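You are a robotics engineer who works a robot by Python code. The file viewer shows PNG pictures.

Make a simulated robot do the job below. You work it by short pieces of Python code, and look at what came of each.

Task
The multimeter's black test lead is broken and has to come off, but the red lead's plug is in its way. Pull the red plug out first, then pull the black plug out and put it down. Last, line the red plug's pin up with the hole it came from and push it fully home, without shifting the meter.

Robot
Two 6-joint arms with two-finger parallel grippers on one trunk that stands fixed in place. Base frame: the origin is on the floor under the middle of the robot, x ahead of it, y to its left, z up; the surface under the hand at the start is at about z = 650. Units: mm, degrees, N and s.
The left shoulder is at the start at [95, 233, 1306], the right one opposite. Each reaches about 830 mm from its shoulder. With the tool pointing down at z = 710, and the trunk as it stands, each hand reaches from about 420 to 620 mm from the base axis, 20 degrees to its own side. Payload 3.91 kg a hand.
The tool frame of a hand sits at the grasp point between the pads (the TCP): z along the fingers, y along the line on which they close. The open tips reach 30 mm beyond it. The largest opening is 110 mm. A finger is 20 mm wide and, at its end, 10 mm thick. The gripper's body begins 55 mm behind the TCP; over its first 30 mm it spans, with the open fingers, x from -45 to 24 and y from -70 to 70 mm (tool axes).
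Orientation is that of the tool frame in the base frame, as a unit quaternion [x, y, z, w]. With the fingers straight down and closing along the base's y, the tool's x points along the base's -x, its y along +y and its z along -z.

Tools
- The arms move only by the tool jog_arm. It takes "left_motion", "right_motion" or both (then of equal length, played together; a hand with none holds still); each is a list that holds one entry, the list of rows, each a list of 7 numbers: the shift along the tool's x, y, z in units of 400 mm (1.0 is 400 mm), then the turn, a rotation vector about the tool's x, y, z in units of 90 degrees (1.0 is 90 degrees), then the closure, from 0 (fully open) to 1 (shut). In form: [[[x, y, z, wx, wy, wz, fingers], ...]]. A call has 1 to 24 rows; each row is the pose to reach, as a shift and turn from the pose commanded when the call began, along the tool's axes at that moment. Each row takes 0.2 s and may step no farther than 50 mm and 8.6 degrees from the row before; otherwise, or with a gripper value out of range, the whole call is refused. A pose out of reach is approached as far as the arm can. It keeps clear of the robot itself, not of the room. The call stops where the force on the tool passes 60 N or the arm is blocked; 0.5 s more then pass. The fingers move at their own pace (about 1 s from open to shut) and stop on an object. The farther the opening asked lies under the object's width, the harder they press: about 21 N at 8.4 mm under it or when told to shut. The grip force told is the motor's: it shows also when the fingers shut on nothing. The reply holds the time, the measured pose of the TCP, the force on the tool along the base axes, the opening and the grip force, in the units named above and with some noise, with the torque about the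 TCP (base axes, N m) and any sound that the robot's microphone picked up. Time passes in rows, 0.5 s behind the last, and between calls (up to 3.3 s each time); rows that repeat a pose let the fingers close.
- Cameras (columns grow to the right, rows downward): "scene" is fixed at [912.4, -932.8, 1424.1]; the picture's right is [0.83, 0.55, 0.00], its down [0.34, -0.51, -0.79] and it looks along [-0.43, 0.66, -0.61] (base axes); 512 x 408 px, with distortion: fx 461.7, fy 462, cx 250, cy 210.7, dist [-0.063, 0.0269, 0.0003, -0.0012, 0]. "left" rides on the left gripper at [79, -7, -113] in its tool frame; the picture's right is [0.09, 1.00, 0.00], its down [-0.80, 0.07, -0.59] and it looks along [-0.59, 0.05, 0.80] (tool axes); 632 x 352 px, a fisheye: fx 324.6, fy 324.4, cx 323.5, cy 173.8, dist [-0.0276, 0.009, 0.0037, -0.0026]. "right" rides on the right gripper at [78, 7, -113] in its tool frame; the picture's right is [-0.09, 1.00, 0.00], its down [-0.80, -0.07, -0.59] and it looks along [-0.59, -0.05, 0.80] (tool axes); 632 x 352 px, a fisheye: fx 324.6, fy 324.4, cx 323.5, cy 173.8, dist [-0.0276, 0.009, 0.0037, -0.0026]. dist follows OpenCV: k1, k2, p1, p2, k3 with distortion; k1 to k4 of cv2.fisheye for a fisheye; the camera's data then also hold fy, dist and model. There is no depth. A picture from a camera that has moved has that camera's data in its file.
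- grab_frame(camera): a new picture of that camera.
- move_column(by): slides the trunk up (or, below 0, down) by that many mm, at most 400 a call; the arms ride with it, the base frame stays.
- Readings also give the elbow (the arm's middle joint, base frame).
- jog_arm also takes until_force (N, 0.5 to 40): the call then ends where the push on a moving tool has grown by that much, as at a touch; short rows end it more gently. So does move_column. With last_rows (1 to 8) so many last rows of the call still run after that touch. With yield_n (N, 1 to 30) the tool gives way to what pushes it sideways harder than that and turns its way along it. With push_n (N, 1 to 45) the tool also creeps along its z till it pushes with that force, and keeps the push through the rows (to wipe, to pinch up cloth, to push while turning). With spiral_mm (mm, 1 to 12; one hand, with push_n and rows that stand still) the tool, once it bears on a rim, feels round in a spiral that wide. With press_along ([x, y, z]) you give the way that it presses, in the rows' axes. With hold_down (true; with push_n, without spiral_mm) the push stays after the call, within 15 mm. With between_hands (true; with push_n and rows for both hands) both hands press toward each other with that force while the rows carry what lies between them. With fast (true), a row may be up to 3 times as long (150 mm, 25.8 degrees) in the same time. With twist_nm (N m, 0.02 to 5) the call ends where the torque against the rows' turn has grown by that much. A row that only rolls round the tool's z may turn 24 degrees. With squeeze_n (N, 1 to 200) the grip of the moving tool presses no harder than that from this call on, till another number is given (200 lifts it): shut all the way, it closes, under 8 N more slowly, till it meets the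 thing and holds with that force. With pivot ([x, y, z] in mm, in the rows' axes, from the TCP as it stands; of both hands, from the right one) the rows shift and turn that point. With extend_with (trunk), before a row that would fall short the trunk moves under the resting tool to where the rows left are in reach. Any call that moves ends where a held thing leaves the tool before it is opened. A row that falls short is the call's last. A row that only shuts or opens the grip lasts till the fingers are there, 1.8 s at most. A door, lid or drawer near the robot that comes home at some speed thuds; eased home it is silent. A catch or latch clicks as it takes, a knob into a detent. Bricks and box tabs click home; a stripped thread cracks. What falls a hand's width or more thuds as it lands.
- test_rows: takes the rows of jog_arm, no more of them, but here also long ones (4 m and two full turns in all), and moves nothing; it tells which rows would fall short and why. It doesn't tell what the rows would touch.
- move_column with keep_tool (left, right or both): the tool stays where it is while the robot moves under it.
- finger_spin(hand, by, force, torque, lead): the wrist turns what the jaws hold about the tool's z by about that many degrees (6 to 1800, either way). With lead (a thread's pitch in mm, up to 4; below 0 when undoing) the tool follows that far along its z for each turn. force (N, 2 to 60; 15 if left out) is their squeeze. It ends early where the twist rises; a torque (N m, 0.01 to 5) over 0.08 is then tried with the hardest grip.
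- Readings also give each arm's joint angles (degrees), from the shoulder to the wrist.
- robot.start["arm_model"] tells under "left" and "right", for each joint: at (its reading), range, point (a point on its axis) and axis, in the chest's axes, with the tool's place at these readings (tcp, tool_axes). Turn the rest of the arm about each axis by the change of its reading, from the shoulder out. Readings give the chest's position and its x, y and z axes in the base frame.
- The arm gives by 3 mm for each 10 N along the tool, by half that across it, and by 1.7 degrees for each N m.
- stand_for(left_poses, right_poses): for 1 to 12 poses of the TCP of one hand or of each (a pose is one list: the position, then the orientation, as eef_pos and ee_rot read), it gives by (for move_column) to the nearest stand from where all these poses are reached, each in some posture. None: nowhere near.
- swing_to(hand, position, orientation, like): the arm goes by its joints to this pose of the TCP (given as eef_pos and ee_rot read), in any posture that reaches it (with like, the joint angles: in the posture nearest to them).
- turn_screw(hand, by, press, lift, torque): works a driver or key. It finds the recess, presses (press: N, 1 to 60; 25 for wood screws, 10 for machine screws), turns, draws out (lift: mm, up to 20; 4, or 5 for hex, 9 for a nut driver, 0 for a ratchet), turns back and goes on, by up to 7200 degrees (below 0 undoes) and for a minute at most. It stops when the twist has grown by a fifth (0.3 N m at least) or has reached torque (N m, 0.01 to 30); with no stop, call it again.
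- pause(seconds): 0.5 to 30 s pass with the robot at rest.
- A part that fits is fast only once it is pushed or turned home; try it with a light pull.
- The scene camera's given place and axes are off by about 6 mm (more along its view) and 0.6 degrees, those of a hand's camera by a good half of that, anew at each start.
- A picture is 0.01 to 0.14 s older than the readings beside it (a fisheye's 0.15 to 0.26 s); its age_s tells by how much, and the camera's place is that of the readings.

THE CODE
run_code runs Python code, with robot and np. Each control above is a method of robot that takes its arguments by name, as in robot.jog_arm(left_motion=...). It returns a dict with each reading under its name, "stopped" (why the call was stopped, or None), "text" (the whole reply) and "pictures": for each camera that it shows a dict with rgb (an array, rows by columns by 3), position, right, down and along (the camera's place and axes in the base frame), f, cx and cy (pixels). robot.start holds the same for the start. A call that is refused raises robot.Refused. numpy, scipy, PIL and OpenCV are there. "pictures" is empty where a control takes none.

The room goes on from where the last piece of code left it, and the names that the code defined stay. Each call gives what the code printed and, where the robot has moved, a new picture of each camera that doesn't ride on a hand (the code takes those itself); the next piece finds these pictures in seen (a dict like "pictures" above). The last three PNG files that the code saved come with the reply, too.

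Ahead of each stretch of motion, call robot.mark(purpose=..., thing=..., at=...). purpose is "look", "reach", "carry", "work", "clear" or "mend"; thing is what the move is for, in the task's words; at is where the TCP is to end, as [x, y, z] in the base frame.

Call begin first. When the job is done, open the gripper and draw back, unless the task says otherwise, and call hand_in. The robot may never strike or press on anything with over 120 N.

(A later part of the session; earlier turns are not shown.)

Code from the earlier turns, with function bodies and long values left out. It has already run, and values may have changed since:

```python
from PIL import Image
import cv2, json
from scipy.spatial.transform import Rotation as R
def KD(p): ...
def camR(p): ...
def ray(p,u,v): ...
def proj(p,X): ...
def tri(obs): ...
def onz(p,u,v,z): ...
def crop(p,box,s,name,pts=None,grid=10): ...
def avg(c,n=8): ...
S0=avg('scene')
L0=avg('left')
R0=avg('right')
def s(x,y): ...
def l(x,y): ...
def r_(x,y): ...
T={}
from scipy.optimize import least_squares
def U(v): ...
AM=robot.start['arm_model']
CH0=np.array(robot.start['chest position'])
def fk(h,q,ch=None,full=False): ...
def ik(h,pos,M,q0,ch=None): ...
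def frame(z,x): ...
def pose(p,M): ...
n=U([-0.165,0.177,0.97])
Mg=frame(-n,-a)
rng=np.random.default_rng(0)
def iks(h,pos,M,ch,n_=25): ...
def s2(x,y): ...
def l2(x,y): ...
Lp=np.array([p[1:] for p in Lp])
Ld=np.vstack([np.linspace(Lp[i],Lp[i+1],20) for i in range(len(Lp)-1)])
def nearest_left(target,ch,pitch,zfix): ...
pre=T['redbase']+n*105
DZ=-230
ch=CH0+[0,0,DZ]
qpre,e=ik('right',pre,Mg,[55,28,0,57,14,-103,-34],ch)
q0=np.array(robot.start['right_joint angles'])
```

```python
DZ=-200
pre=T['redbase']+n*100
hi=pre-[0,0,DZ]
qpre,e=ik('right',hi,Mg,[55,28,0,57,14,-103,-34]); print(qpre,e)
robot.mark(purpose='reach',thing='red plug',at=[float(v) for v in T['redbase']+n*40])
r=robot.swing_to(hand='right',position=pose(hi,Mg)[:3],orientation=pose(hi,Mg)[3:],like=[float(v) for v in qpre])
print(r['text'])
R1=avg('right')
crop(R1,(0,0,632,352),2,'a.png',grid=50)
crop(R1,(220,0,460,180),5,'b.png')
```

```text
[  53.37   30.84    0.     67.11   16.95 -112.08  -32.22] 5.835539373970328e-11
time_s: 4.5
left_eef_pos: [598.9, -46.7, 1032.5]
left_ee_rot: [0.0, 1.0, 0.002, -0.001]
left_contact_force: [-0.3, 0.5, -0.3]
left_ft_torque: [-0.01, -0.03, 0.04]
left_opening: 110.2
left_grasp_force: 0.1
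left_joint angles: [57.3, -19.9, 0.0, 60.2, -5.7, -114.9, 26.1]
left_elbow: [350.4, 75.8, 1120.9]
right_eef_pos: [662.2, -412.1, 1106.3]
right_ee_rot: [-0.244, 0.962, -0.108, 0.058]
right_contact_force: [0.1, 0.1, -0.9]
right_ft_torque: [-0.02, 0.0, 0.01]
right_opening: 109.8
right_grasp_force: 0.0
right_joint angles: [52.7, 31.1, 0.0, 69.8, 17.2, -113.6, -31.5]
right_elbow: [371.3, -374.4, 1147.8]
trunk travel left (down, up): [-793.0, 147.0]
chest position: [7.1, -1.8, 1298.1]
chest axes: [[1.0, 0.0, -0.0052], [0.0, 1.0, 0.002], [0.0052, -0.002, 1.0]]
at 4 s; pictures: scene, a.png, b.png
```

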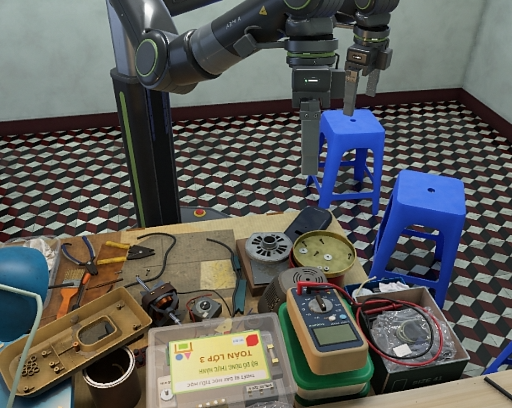

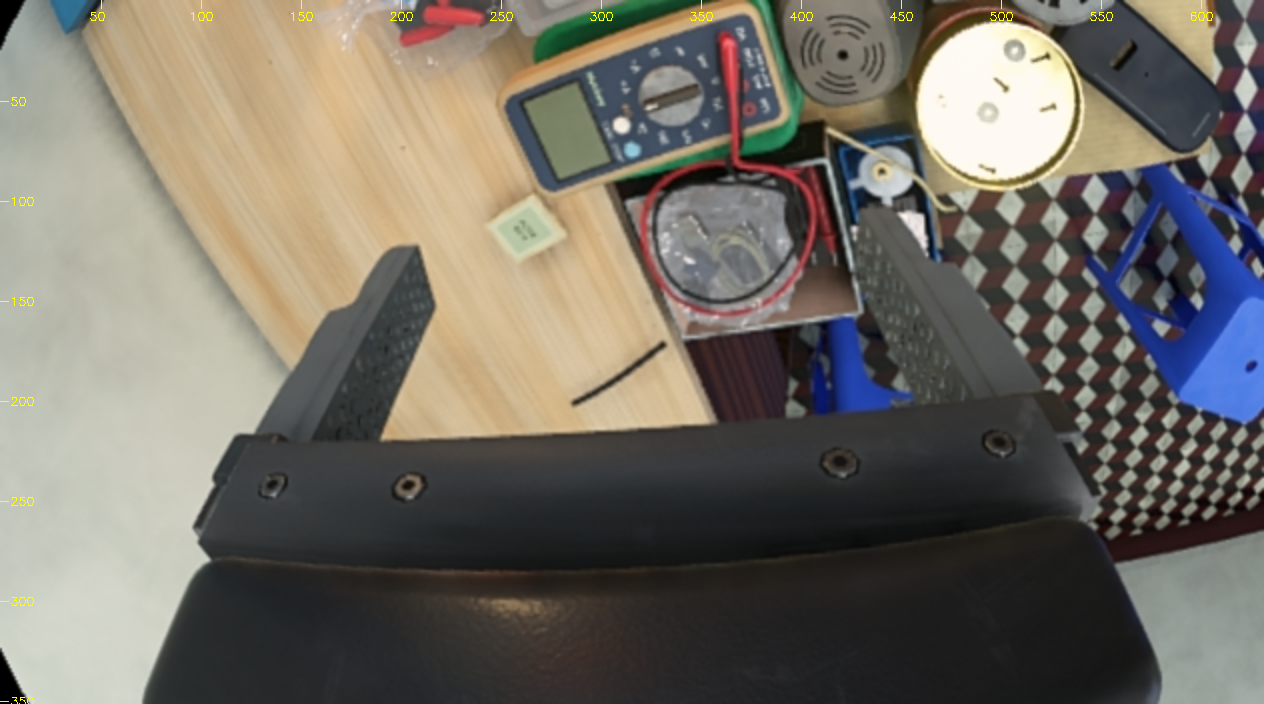

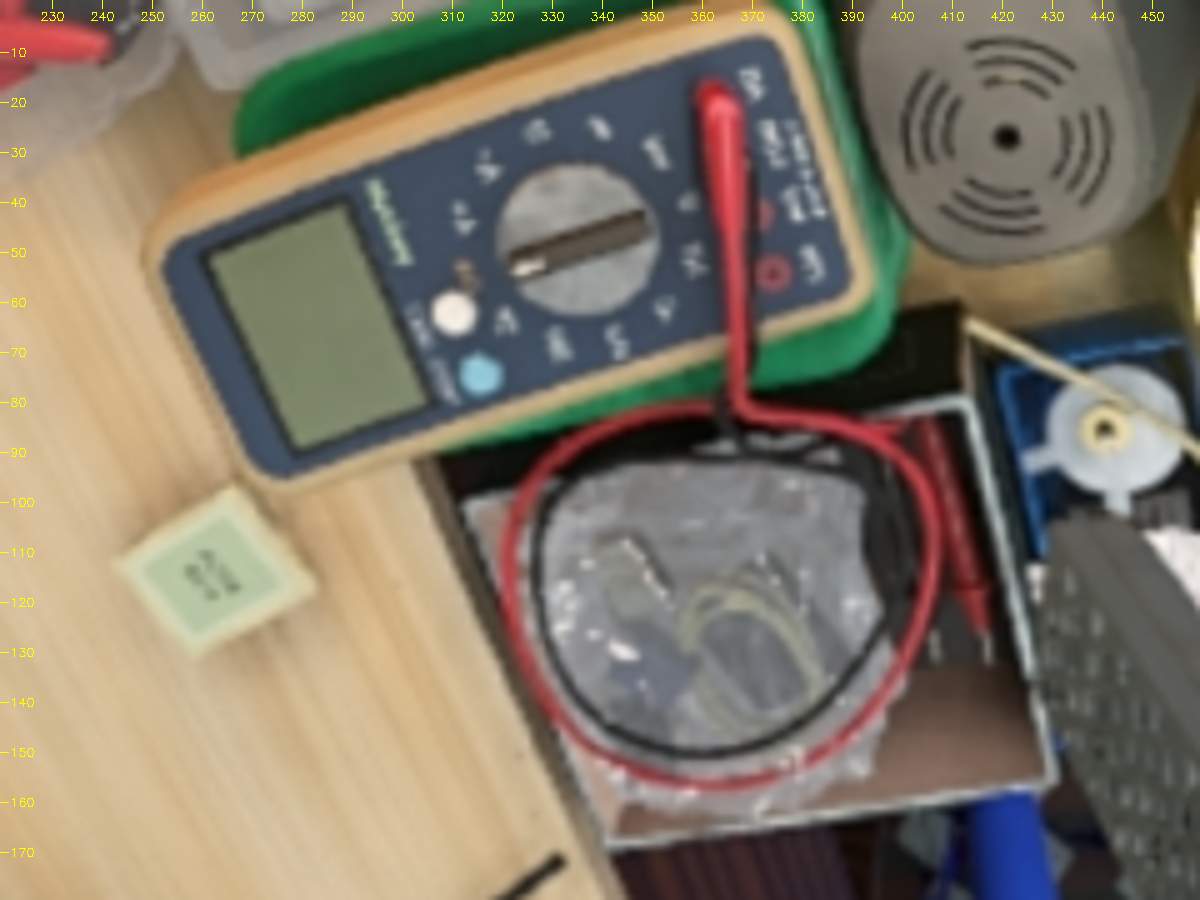

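```python
r=robot.move_column(by=-200)
print(r['text'])
R2=avg('right'); L2=avg('left'); S2=avg('scene')
crop(R2,(0,0,632,352),2,'a.png',grid=50)
crop(R2,(250,20,410,190),6,'b.png')
crop(L2,(0,0,632,352),2,'c.png',grid=50)
```

```text
time_s: 7.5
left_eef_pos: [598.5, -45.4, 833.7]
left_ee_rot: [0.0, 1.0, 0.002, -0.001]
left_contact_force: [0.3, -0.4, -0.8]
left_ft_torque: [0.02, -0.01, -0.03]
left_opening: 110.2
left_grasp_force: 0.0
left_joint angles: [57.6, -19.8, 0.0, 59.8, -5.5, -114.7, 26.1]
left_elbow: [348.9, 77.2, 926.3]
right_eef_pos: [662.1, -411.8, 906.6]
right_ee_rot: [-0.244, 0.962, -0.108, 0.059]
right_contact_force: [-0.3, 0.1, -0.6]
right_ft_torque: [-0.02, 0.02, 0.0]
right_opening: 109.8
right_grasp_force: 0.0
right_joint angles: [52.9, 31.0, 0.0, 69.4, 17.2, -113.5, -31.6]
right_elbow: [372.1, -377.4, 949.9]
trunk travel left (down, up): [-593.0, 347.0]
chest position: [6.2, -2.4, 1098.6]
chest axes: [[1.0, 0.0, -0.005], [0.0, 1.0, 0.0019], [0.005, -0.0019, 1.0]]
at 7 s; pictures: scene, a.png, b.png, c.png
```

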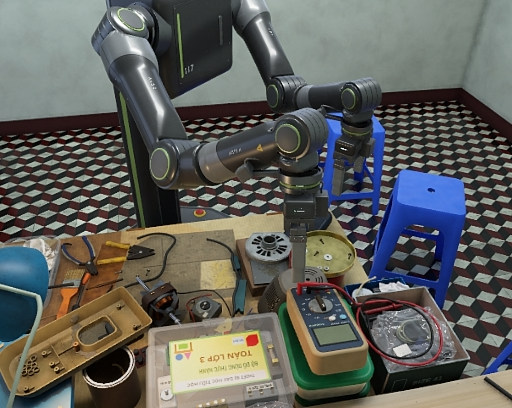

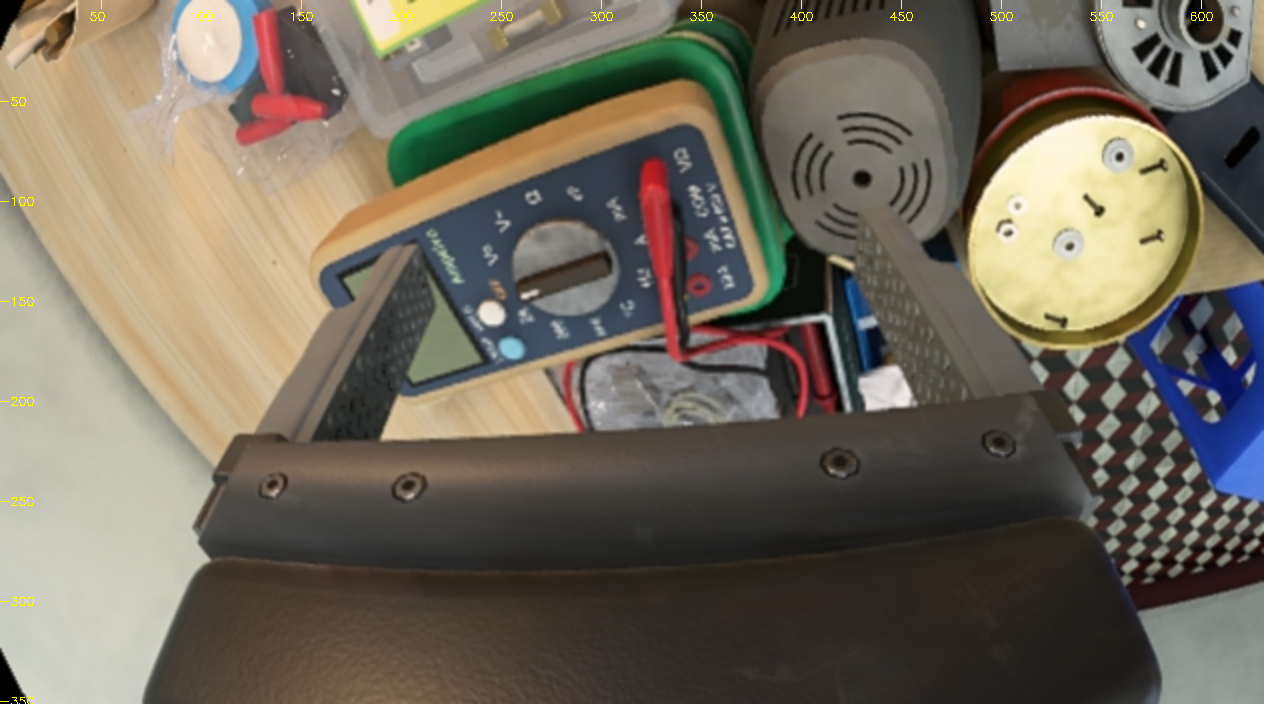

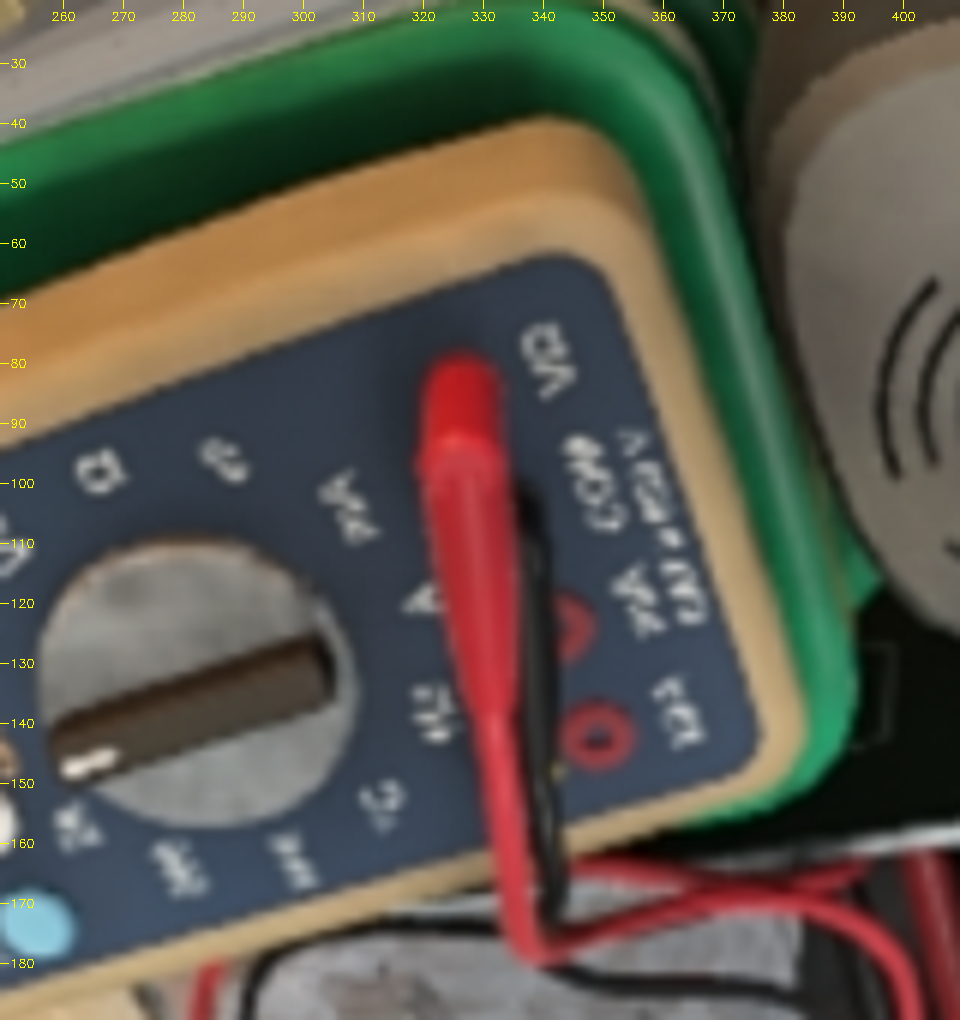

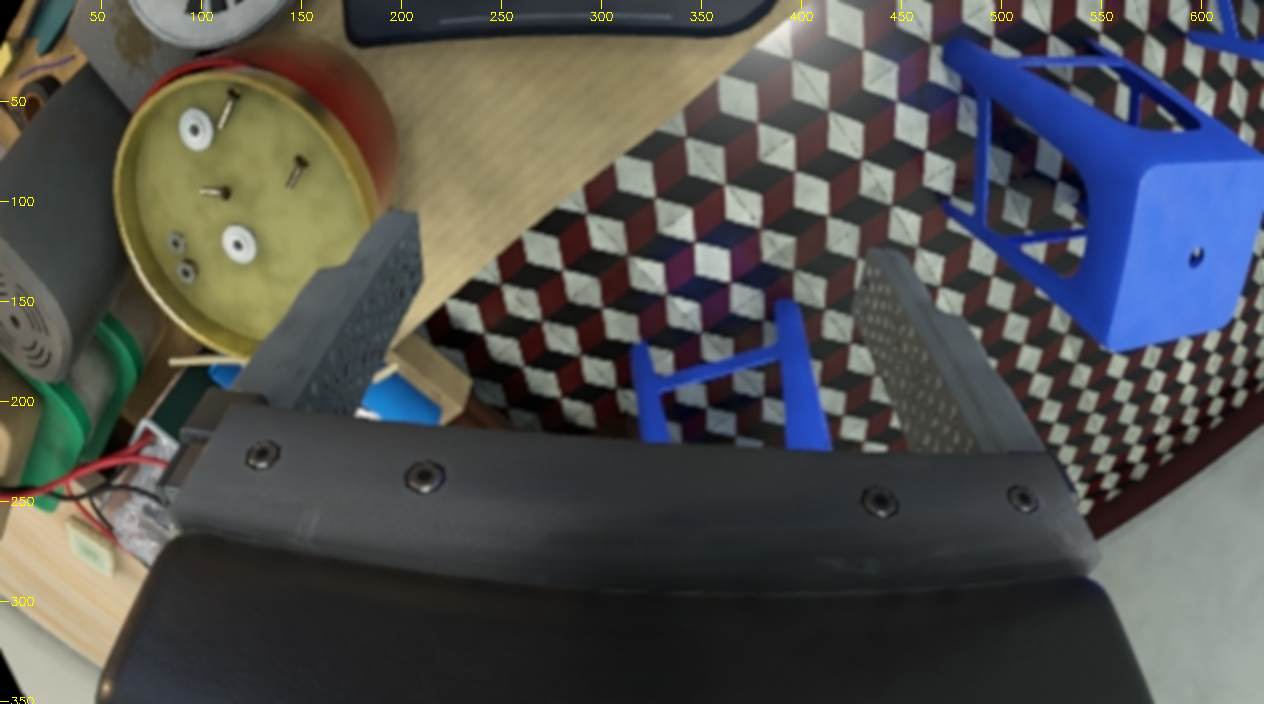

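```python
def tool(r,h): return np.array(r[h+'_eef_pos'],float),R.from_quat(r[h+'_ee_rot']).as_matrix()
g=robot.grab_frame(camera='right'); print(g.keys(), g['text'])
def mosaic(items,name,cols=4,half=14,s=10):
    tiles=[]
    for p,u,v,lab in items:
        u0,v0=int(round(u)),int(round(v)); box=(u0-half,v0-half,u0+half+1,v0+half+1)
        a_=np.array(Image.fromarray(p['rgb']).crop(box).resize(((2*half+1)*s,)*2,Image.BICUBIC))
        cv2.drawMarker(a_,(int((u-box[0]+.5)*s),int((v-box[1]+.5)*s)),(0,255,0),cv2.MARKER_CROSS,12,1)
        cv2.putText(a_,f'{lab} {u:.1f},{v:.1f}',(4,14),0,.45,(255,255,0),1); tiles.append(a_)
    while len(tiles)%cols: tiles.append(np.zeros_like(tiles[0]))
    Image.fromarray(np.vstack([np.hstack(tiles[i:i+cols]) for i in range(0,len(tiles),cols)])).save(name)
crop(R2,(170,95,480,175),4,'a.png')
crop(L2,(170,95,480,175),4,'b.png')
crop(S2,(270,150,390,310),7,'c.png')
rR2=r
for h,p in [('right',R2),('left',L2)]:
    t,M=tool(r,h); print(h,M.T@(p['position']-t),M.T@camR(p))
    print(proj(p,[t+M@np.array([x,y,30]) for y in (-55,55) for x in (10,-10)]))
    print(proj(S2,[t+M@np.array([x,y,30]) for y in (-55,55) for x in (10,-10)]))
```

```text
dict_keys(['stopped', 'text', 'taken', 'pictures']) taken
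right [  78.76    7.39 -113.06] [[-0.09 -0.8  -0.59]
 [ 1.   -0.07 -0.05]
 [-0.   -0.59  0.8 ]]
[[214.6  124.24]
 [223.9  156.32]
 [430.46 106.83]
 [427.61 140.89]]
[[290.24 277.52]
 [302.87 277.68]
 [290.98 244.71]
 [302.1  244.78]]
left [  79.63   -7.15 -112.77] [[ 0.09 -0.8  -0.59]
 [ 1.    0.07  0.05]
 [ 0.   -0.59  0.8 ]]
[[216.22 108.53]
 [219.11 142.45]
 [431.9  126.05]
 [422.57 158.01]]
[[330.76 190.49]
 [338.62 193.28]
 [349.89 168.93]
 [357.38 171.39]]
at 7 s; pictures: a.png, b.png, c.png
```

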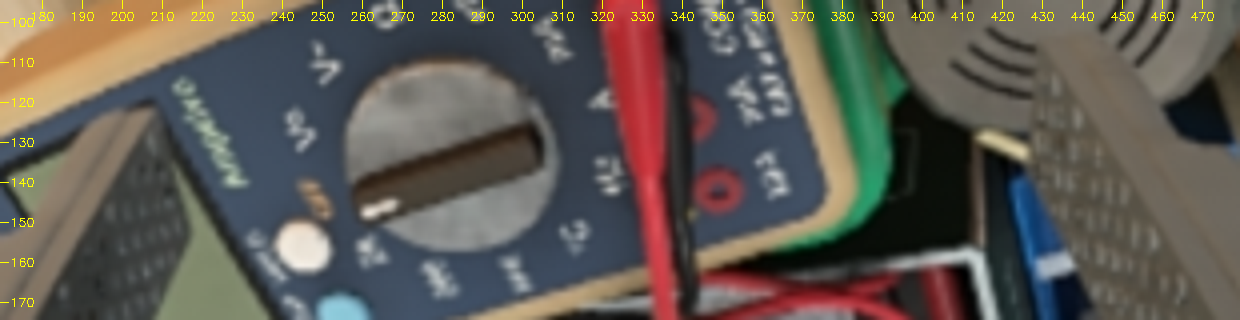

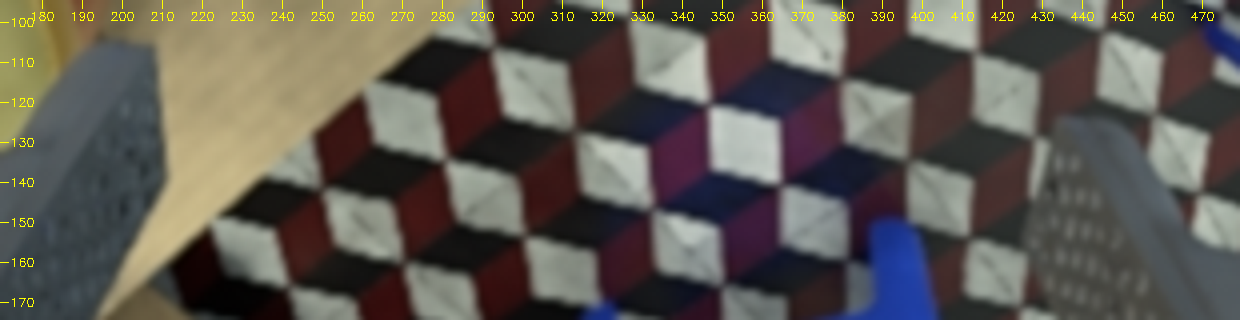

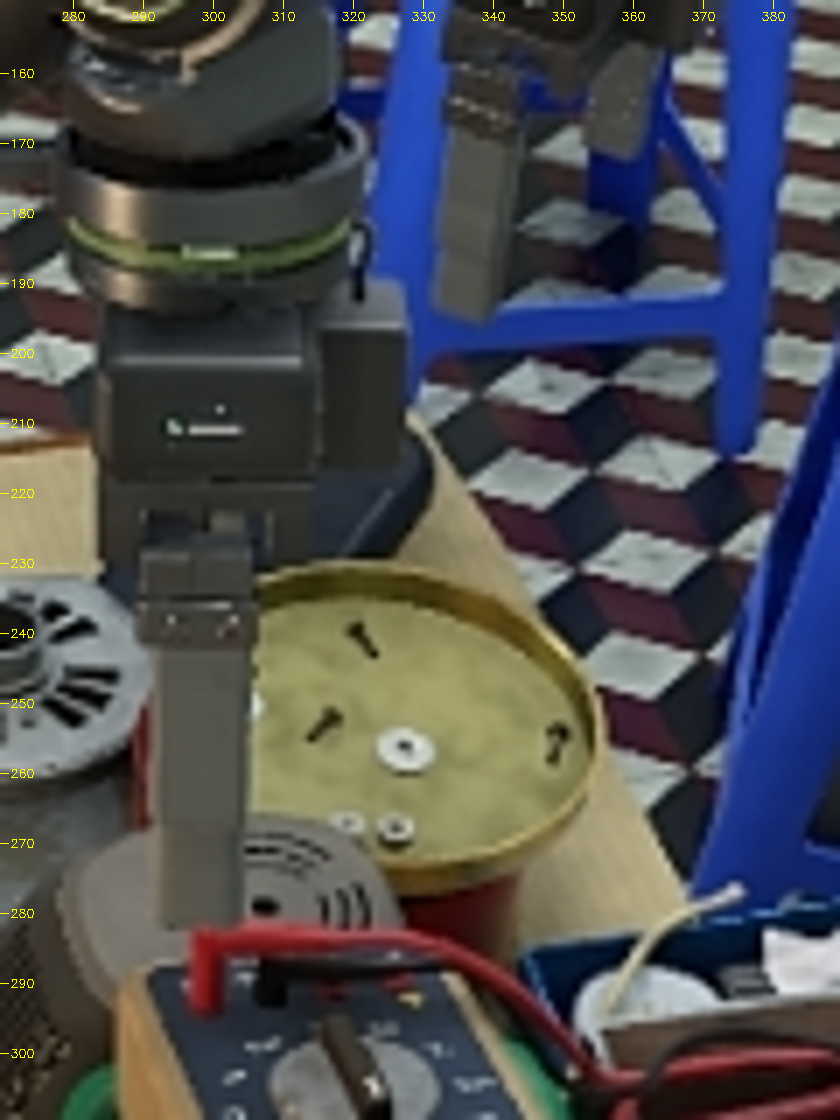

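```python
def cv(box,s_,x,y): return (box[0]+x/s_-.5,box[1]+y/s_-.5)
r1=lambda x,y:cv((220,0),5,x,y); r2=lambda x,y:cv((250,20),6,x,y); f2=lambda x,y:cv((0,0),2,x,y); r2b=lambda x,y:cv((170,95),4,x,y); sc=lambda x,y:cv((270,150),7,x,y)
PIC={'S0':('scene',S0),'L0':('left',L0),'L2':('left',L2),'R0':('right',R0),'R1':('right',R1),'R2':('right',R2)}
OBS={
'white':{'S0':s(516,433)[1:],'L0':l(314,701)[1:],'R1':r1(454,313),'R2':r2b(304,246)},
'blue':{'S0':s(612,420)[1:],'L0':l(372,763)[1:],'R1':r1(481,374),'R2':r2(39,925)},
'lcd1':{'S0':s(341,531)[1:],'L0':l(177,633)[1:],'R1':r1(345,204)},
'lcd2':{'S0':s(663,484)[1:],'L0':l(368,822)[1:],'R1':r1(429,404),'R2':f2(487,364)},
'lcd3':{'S0':s(739,625)[1:],'L0':l(305,937)[1:],'R1':r1(298,451)},
'lcd4':{'S0':s(409,680)[1:],'L0':l(119,755)[1:],'R1':r1(207,257),'R2':f2(343,277)},
'j4':{'L0':l(534,463)[1:],'R1':r1(773,273),'R2':r2(599,738),'S0':s(463,183)[1:]},
'spk':{'S0':s(295,86)[1:],'L0':l(746,90)[1:],'R0':r_(870,191)[1:],'R1':r1(1006,137),'R2':f2(862,178),'L2':f2(15,322)},
'w1':{'S0':sc(405,747),'L0':f2(388,113),'R0':f2(831,313),'R1':f2(988,112),'R2':f2(1070,245),'L2':f2(238,245)},
'w2':{'S0':f2(607,500),'L0':f2(369,38),'R0':f2(824,268),'R1':f2(1014,50),'R2':f2(1120,156),'L2':f2(194,130)},
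'nut':{'S0':sc(396,827),'L0':f2(344,132),'R2':f2(1008,230),'L2':f2(186,272)},
'mark':{'R1':r1(529,267),'R2':r2(89,764),'S0':s(435,317)[1:]},
'stool':{'S0':f2(706,241),'L0':f2(1108,185),'R0':f2(1191,233),'L2':f2(1196,257),'R1':f2(1252,254)},
}
it=[(PIC[k][1],*uv,f'{nm} {k}') for nm,o in OBS.items() for k,uv in o.items()]
mosaic(it[:28],'a.png',7,9,9); mosaic(it[28:],'b.png',7,9,9)
TIP={'right':[(208.3,121.5),(217.3,152.5),(429,104),(426,137)],'left':[(208.3,106),(211.3,139),(433.5,124),(425,155)]}
mosaic([(p,*uv,'') for p in (R0,R1,R2) for uv in TIP['right']]+[(p,*uv,'') for p in (L0,L2) for uv in TIP['left']],'c.png',4,12,9)
```

```text
at 7 s; pictures: a.png, b.png, c.png
```

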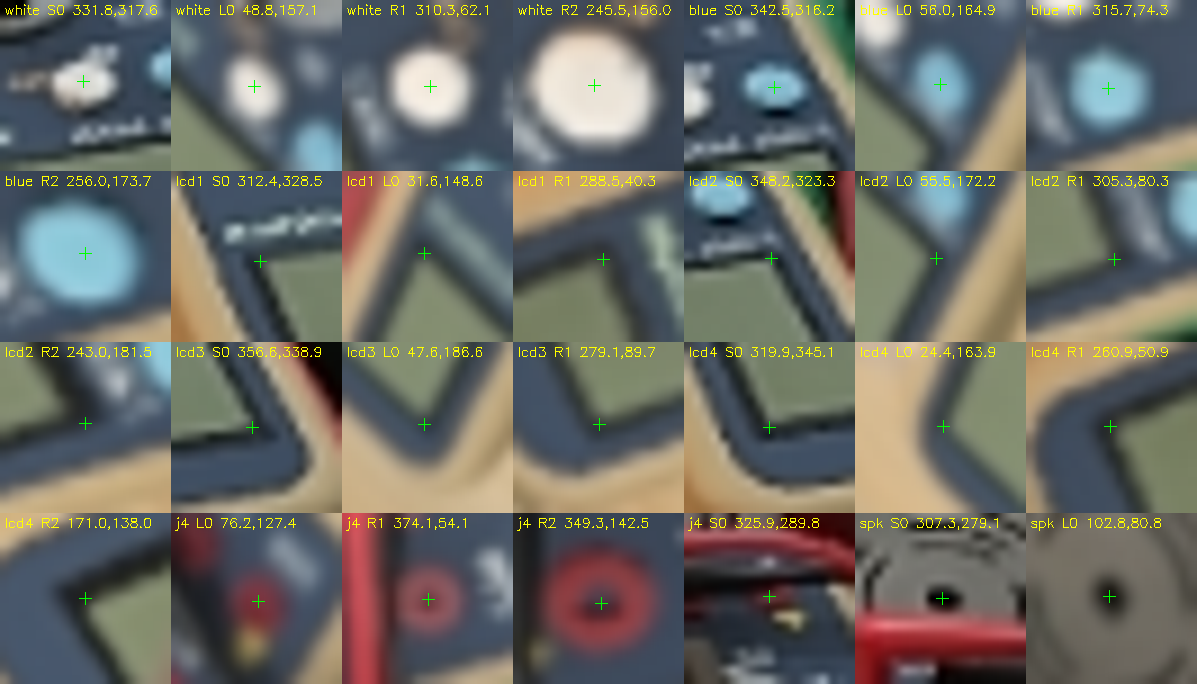

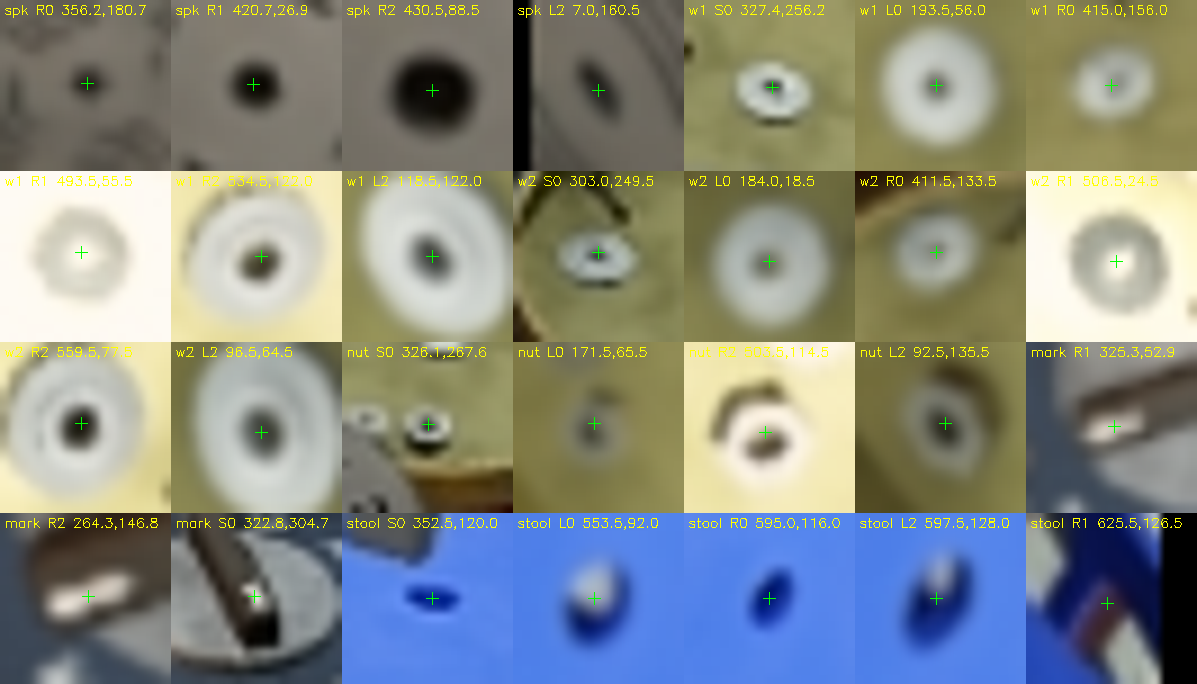

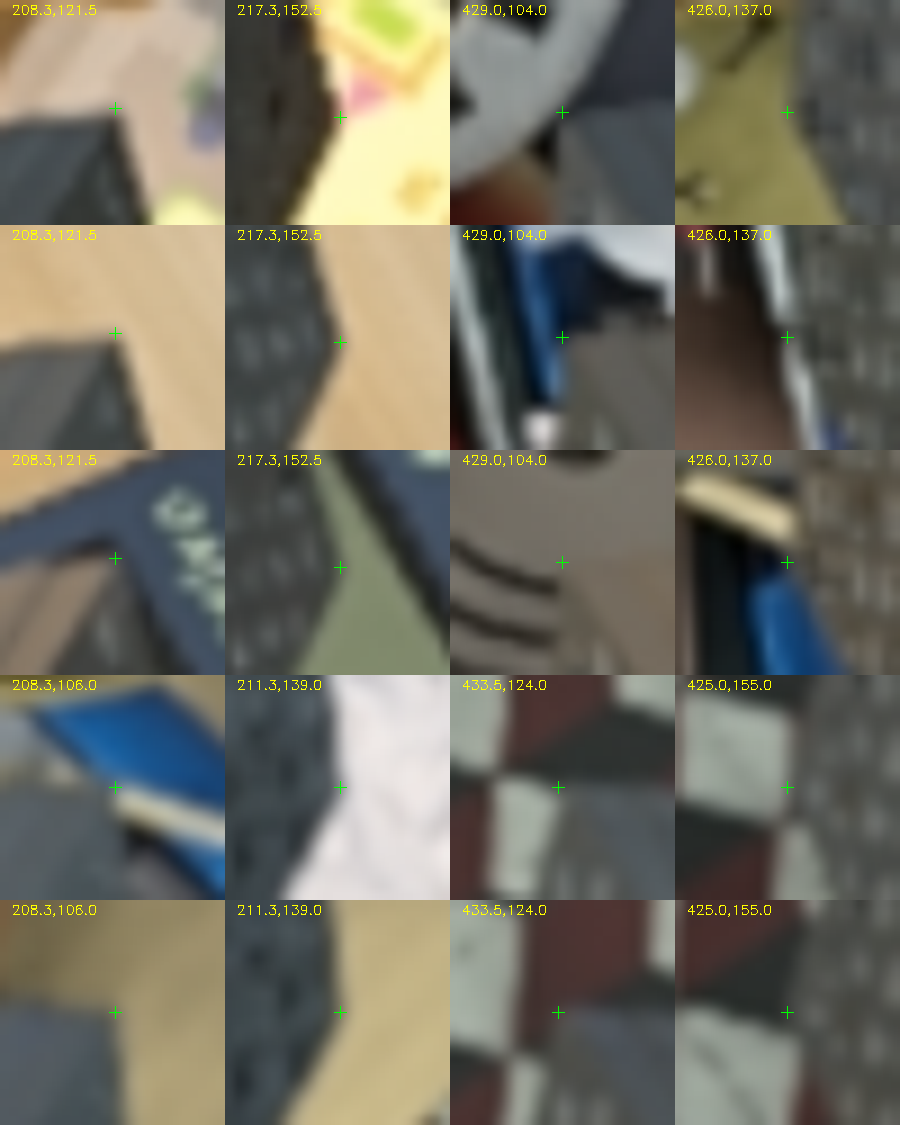

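```python
del OBS['stool']['R1']; OBS['stool']['L0']=(553.8,92.6); OBS['stool']['L2']=(597.7,128.3)
OBS['lcd2']['R2']=(241.3,180.8); OBS['lcd2']['R1']=(304.7,80.3); OBS['lcd4']['R2']=(171.4,138.3); OBS['lcd1']['L0']=(31.8,149.0)
OBS['white']['R2']=(245.5,156.3); OBS['blue']['R2']=(255.6,174.1); OBS['spk']['R2']=(430.5,89.0); OBS['w1']['R2']=(534.3,122.3); OBS['w2']['R2']=(559.2,77.8);OBS['nut']['R2']=(503.7,115.6);OBS['j4']['R2']=(349.0,142.2)
TIP={'right':[(208.6,122.5),(217.3,152.5),(429,104),(426.3,137)],'left':[(208.3,106),(211.6,139),(434,124),(426,155)]}
TOOLS={'right':tool(rR2,'right'),'left':tool(rR2,'left')}
STIP=[('right',1,-1,1,(292.6,281.9)),('right',-1,-1,1,(304.2,281.9)),('left',1,-1,1,(331.2,193.1)),('left',-1,-1,1,(338.5,195.6)),('left',-1,1,0,(359.5,172.4))]
def corr(p,c):
    q=dict(p); Rc=camR(p); u_,_,v_=np.linalg.svd(Rc); Rc=u_@v_
    q['position']=p['position']+Rc@c[:3]; R2_=Rc@R.from_rotvec(np.radians(c[3:])).as_matrix()
    q['right'],q['down'],q['along']=R2_.T; return q
def BA():
    global CC,PT,FG,PC
    names=list(OBS); pk=[k for k in PIC if PIC[k][0]!='scene']
    X0=[tri([(PIC[k][1],*uv) for k,uv in OBS[nm].items()])[0] for nm in names]
    x0=np.r_[np.zeros(18),[10,55,30],np.zeros(6*len(pk)),np.ravel(X0)]
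    def un(x):
        C={'scene':x[:6],'left':x[6:12],'right':x[12:18]}; E=dict(zip(pk,x[21:21+6*len(pk)].reshape(-1,6)))
        return C,x[18:21],E,dict(zip(names,x[21+6*len(pk):].reshape(-1,3))),{k:corr(p,C[c]+E.get(k,0)) for k,(c,p) in PIC.items()}
    def f(x,v=False):
        C,G,E,X,Q=un(x); o=[]
        for nm in names:
            e=[proj(Q[k],X[nm])[0]-uv for k,uv in OBS[nm].items()]; o+=list(np.ravel(e)/.4)
            if v: print(nm,X[nm],np.abs(e).max().round(2))
        for h,k in [('right','R2'),('left','L2')]:
            t,M=TOOLS[h]; e=proj(corr(PIC[k][1],C[h]),[t+M@(G*[a_,b_,1]) for b_ in(-1,1) for a_ in (1,-1)])-TIP[h]; o+=list(e.ravel()/.7)
            if v: print(h,e.ravel())
        for h,a_,b_,th,uv in STIP:
            t,M=TOOLS[h]; e=proj(Q['S0'],t+M@((G+[0,8*th,0])*[a_,b_,1]))[0]-uv; o+=list(e/.8)
            if v: print('stip',e)
        o+=list(C['scene']/[4,4,7,.4,.4,.4])+list(C['left']/[2,2,3,.25,.25,.25])+list(C['right']/[2,2,3,.25,.25,.25])+list((G-[10,55,30])/[1,1,2])
        for k in pk: o+=list(E[k]/[.4,.4,.4,.08,.08,.08])
        return np.array(o)
    s_=least_squares(f,x0,loss='soft_l1',f_scale=2); f(s_.x,True); CC,FG,E,PT,PC=un(s_.x); print(CC,FG,s_.cost); print(E)
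BA()
A=np.array([PT[k] for k in ['lcd1','lcd2','lcd3','lcd4','j4']]); u_,s_,v_=np.linalg.svd(A-A.mean(0)); nn=v_[2]*np.sign(v_[2][2]); print(nn*100,s_,np.degrees(np.arccos(nn[2])))
```

```text
white [ 755.8  -457.32  829.16] 0.25
blue [ 769.03 -444.7   829.42] 0.28
lcd1 [ 740.08 -494.08  830.39] 0.77
lcd2 [ 783.5  -454.16  830.3 ] 0.54
lcd3 [ 808.63 -480.6   838.4 ] 0.28
lcd4 [ 765.78 -521.52  838.27] 0.41
j4 [ 714.16 -389.81  809.4 ] 0.38
spk [ 659.32 -349.96  769.73] 0.3
w1 [ 643.8  -220.5   720.53] 0.48
w2 [ 588.98 -232.47  721.14] 0.52
nut [ 657.6  -255.61  722.11] 0.62
mark [ 732.69 -445.03  834.8 ] 0.2
stool [638.82 437.22 597.53] 55.56
right [-0.14  0.22  0.15  0.66  0.16  0.04  0.14 -0.66]
left [ 0.44  0.08  0.16  0.16  0.24  0.12 -0.8   0.33]
stip [-0.67  0.64]
stip [-0.31  0.75]
stip [-1.05  0.  ]
stip [-0.92  0.14]
stip [-1.45 -0.94]
{'scene': array([-0.31, -6.98, -3.63, -0.29, -0.13,  0.27]), 'left': array([0.83, 1.51, 5.92, 0.44, 0.15, 0.07]), 'right': array([-0.24,  0.38,  1.9 , -0.22,  0.73,  0.27])} [ 9.42 56.04 30.82] 681.1589791569098
{'L0': array([-0.04, -0.52,  0.41,  0.08, -0.1 ,  0.  ]), 'L2': array([-0.02,  0.08, -0.73,  0.01,  0.11, -0.01]), 'R0': array([ 0.03,  0.05, -0.1 , -0.03,  0.1 ,  0.22]), 'R1': array([-0.16,  0.3 , -0.11, -0.07, -0.01,  0.01]), 'R2': array([-0.04, -0.6 ,  0.32,  0.1 , -0.06, -0.1 ])}
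[-14.74  15.73  97.65] [112.19  58.33   0.3 ] 12.44891868136534
at 7 s; pictures: none, as the robot has not moved
```

```python
e={k:np.abs(proj(PC[k],PT['stool'])[0]-uv).max() for k,uv in OBS['stool'].items()}; print(e)
del OBS['stool'][max(e,key=e.get)]
BA()
A=np.array([PT[k] for k in ['lcd1','lcd2','lcd3','lcd4','j4']]); u_,s_,v_=np.linalg.svd(A-A.mean(0)); nn=v_[2]*np.sign(v_[2][2]); print(nn*100,s_,np.degrees(np.arccos(nn[2])))
crop(R2,(300,70,365,160),12,'a.png',grid=5)
crop(S0,(288,274,340,302),20,'b.png',grid=5)
crop(L0,(38,98,88,148),18,'c.png',grid=5)
```

```text
{'S0': np.float64(55.55914261849921), 'L0': np.float64(10.490470634653093), 'R0': np.float64(3.721560604328289), 'L2': np.float64(11.60871257152371)}
white [ 755.64 -457.24  830.47] 0.16
blue [ 768.72 -444.61  830.87] 0.24
lcd1 [ 740.17 -494.08  831.5 ] 0.52
lcd2 [ 783.14 -454.02  831.85] 0.47
lcd3 [ 808.18 -480.39  840.17] 0.2
lcd4 [ 765.85 -521.43  839.56] 0.42
j4 [ 713.96 -389.87  810.55] 0.32
spk [ 659.15 -350.27  770.78] 0.22
w1 [ 643.77 -220.96  721.3 ] 0.33
w2 [ 589.04 -232.93  721.54] 0.54
nut [ 657.5  -255.97  723.12] 0.3
mark [ 732.72 -444.99  835.76] 0.19
stool [699.91 597.72 448.63] 0.17
right [-0.22 -0.07  0.    0.27  0.07  0.4  -0.01 -0.37]
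left [ 0.33  0.19  0.16  0.18  0.39 -0.16 -0.59  0.02]
stip [-0.71  0.03]
stip [-0.25  0.28]
stip [0.04 0.2 ]
stip [0.18 0.42]
stip [ 0.02 -0.42]
{'scene': array([-0.31, -1.91,  2.5 , -0.08, -0.19, -0.39]), 'left': array([1.17, 1.58, 5.36, 0.32, 0.02, 0.15]), 'right': array([ 0.28,  0.52,  1.16, -0.3 ,  0.61,  0.08])} [ 9.42 56.13 30.28] 23.03267087448594
{'L0': array([-0.15, -0.15, -0.11,  0.06, -0.02,  0.05]), 'L2': array([-0.  ,  0.07,  0.03, -0.01, -0.  , -0.03]), 'R0': array([ 0.23,  0.05, -0.03, -0.03,  0.09,  0.02]), 'R1': array([ 0.01,  0.29, -0.15, -0.06,  0.04,  0.05]), 'R2': array([-0.14, -0.53,  0.24,  0.08, -0.07, -0.06])}
[-15.71  15.43  97.55] [112.15  58.01   0.29] 12.720687746705337
at 7 s; pictures: a.png, b.png, c.png
```

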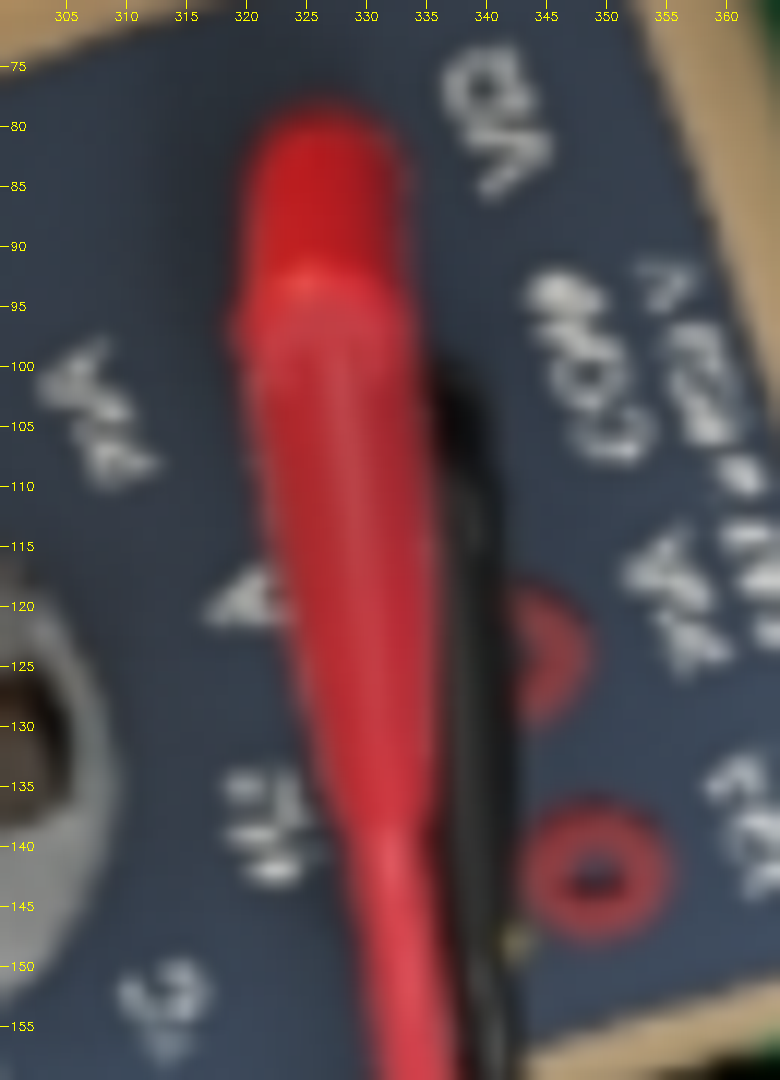

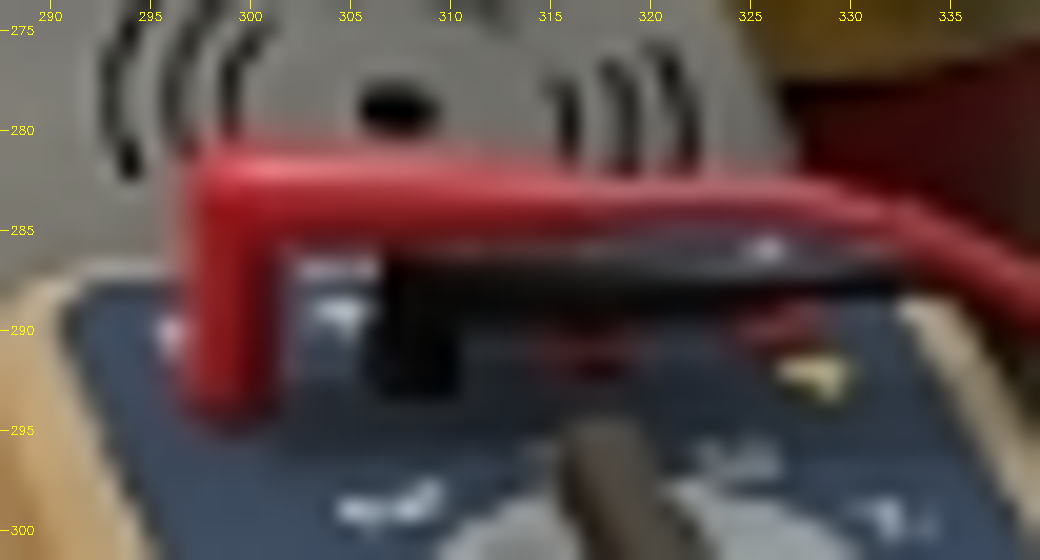

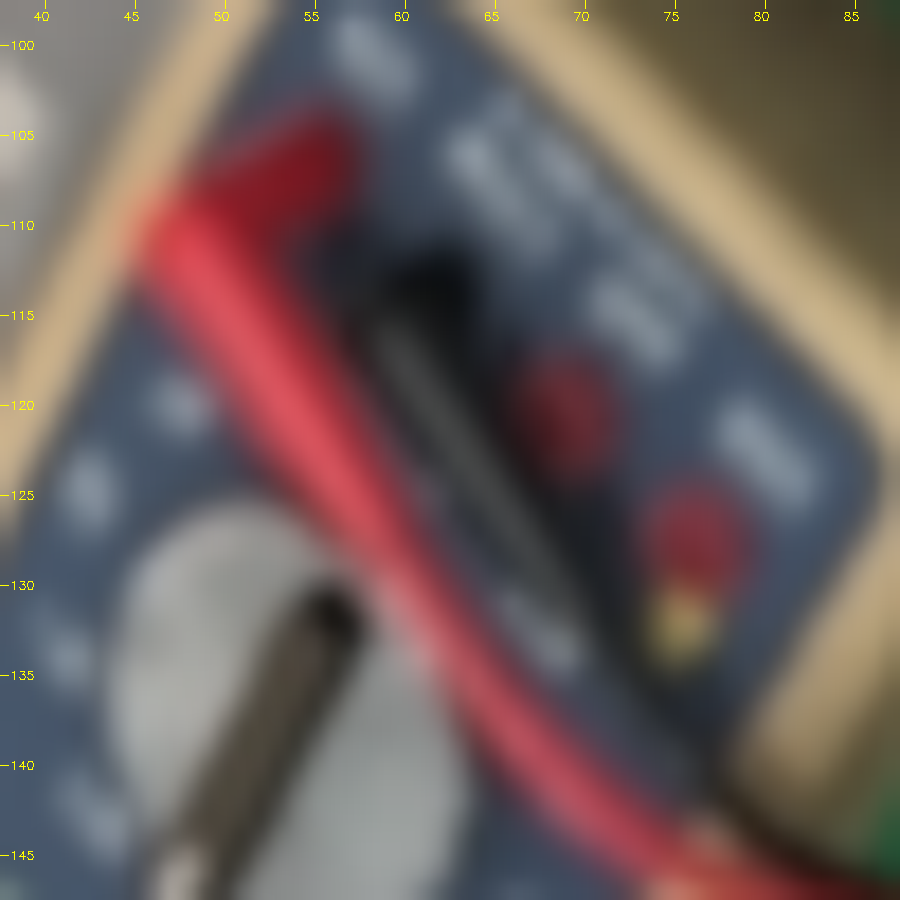

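```python
n=nn.copy()
def t3(**o): return tri([(PC[k],*uv) for k,uv in o.items()])
rb,e1=t3(R2=(326.3,84.7),S0=(299.0,293.6),L0=(55,106.7))
rt,e2=t3(R2=(326.4,97.8),S0=(299.2,281.9),L0=(47.8,111.2))
re,e3=t3(R2=(332,138.5),S0=(318.5,283.6),L0=(59.5,129.3))
j3,e4=t3(R2=(342.3,123.7),L0=(69,120.6),S0=(317,291))
j4=PT['j4']
print(rb,e1,rt,e2,re,e3,j3,e4)
row=U(PT['lcd2']-PT['lcd1']+PT['lcd3']-PT['lcd4']); row=U(row-n*(row@n)); Mm=np.array([row,np.cross(n,row),n]).T
for k,X in [('rb',rb),('rt',rt),('re',re),('j3',j3),('mark',PT['mark'])]: print(k,Mm.T@(X-j4))
def onplane(p,u,v,h=0):
    o,d=ray(p,u,v); return o+d*((j4+n*h-o)@n)/(d@n)
print('dial',Mm.T@(onplane(PC['R2'],*r2(198,683),3)-j4),Mm.T@(onplane(PC['R2'],*r2(355,660),3)-j4),'knob end',Mm.T@(onplane(PC['R2'],*r2(322,685),10)-j4))
print('dia',np.linalg.norm(onplane(PC['R2'],319.5,85)-onplane(PC['R2'],333.2,84.5)))
t,M=TOOLS['right']; print('in tool',M.T@(rb-t),M.T@(rt-t),M.T@(re-t),M.T@n*100)
```

```text
[ 678.78 -424.58  810.6 ] [0.3, 0.3, 0.4] [ 674.9  -419.78  832.81] [0.7, 0.8, 0.9] [ 703.53 -404.31  832.23] [1.2, 0.6, 0.8] [ 702.09 -401.49  810.48] [0.3, 0.3, 0.1]
rb [-49.41  -1.     0.22]
rt [-48.74   0.12  23.24]
re [-17.33  -8.01  20.56]
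j3 [-16.61  -0.26   0.01]
mark [-24.18 -57.17  13.14]
dial [-25.16 -43.61   3.  ] [-21.63 -24.18   3.  ] knob end [-23.24 -27.33  10.  ]
dia 9.417356476068685
in tool [-2.57  4.13 98.15] [-2.85  4.77 75.11] [-35.3    5.1   77.66] [  0.36  -2.67 -99.96]
at 7 s; pictures: none, as the robot has not moved
```

```python
ST={'r':rR2,'grip':{'left':0.,'right':0.}}
def cur(h): return tool(ST['r'],h)
def op(mm): return float(np.clip(1-mm/110,0,1))
def ease(N):
    t=np.arange(1,N+1)/N; return .5*t+.5*(3*t**2-2*t**3)
def torows(h,poses,grips):
    t,M=cur(h); return [[float(v) for v in np.r_[M.T@(p-t)/400,R.from_matrix(M.T@m).as_rotvec(degrees=True)/90,g]] for (p,m),g in zip(poses,grips)]
def path(h,pos,M1=None,N=6,via=(),grip=None):
    t,M=cur(h); M1=M if M1 is None else M1; C=np.array([t,*via,pos],float); rv=R.from_matrix(M.T@M1).as_rotvec(); out=[]
    for s_ in ease(N):
        c=C.copy()
        while len(c)>1: c=c[:-1]*(1-s_)+c[1:]*s_
        out.append((c[0],M@R.from_rotvec(rv*s_).as_matrix()))
    g=ST['grip'][h] if grip is None else grip
    return torows(h,out,[g]*N)
def jog(**k):
    r=robot.jog_arm(**{a_:([v] if a_.endswith('_motion') else v) for a_,v in k.items()}); ST['r']=r
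    for h in('left','right'):
        if h+'_motion' in k:
            ST['grip'][h]=k[h+'_motion'][-1][6]
            print(h,'t',r['time_s'],'pos',r[h+'_eef_pos'],'F',r[h+'_contact_force'],'T',r[h+'_ft_torque'],'open',r[h+'_opening'],'grip',r[h+'_grasp_force'],'q',r[h+'_joint angles'])
    print('stopped',r['stopped'],'|',[l_ for l_ in r['text'].split('\n') if not l_.startswith(('left_','right_','time_s','chest axes','trunk'))])
    return r
def look(c,n_=6): return corr(avg(c,n_),CC[c])
a=U(re-rt); a=U(a-n*(a@n))
RB=j4+Mm@np.array([-49.3,-0.6,0])
Mg=frame(-n,-a)
G1=RB+n*42.3
robot.mark(purpose='reach',thing='red plug',at=[float(v) for v in G1])
r=jog(right_motion=path('right',G1,Mg,N=7,via=[RB+n*70],grip=op(24)))
R3=look('right'); S3=look('scene'); t,M=cur('right'); print(G1,M.T@(RB-t),M.T@n*100)
crop(R3,(260,70,390,200),7,'a.png',pts=proj(R3,[RB,RB+n*24]+[t+M@np.array([x,y*(r['right_opening']/2+1.2),30.3]) for x in(9.4,-9.4) for y in(-1,1)]))
crop(S3,(275,250,385,385),7,'b.png')
```

```text
right t 9.2 pos [671.2, -416.6, 850.3] F [-0.2, -1.1, 0.4] T [0.0, 0.01, -0.02] open 24.4 grip 0.1 q [50.5, 29.6, 0.0, 62.8, 17.0, -105.3, -33.0]
stopped None | ["right joints allow a turn about the tool's z of: [200.0, -130.0]", 'chest position: [6.4, -2.5, 1098.5]']
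[ 671.98 -417.73  851.56] [-0.32 -1.62 41.37] [   0.26    0.04 -100.  ]
at 9 s; pictures: scene, a.png, b.png
```

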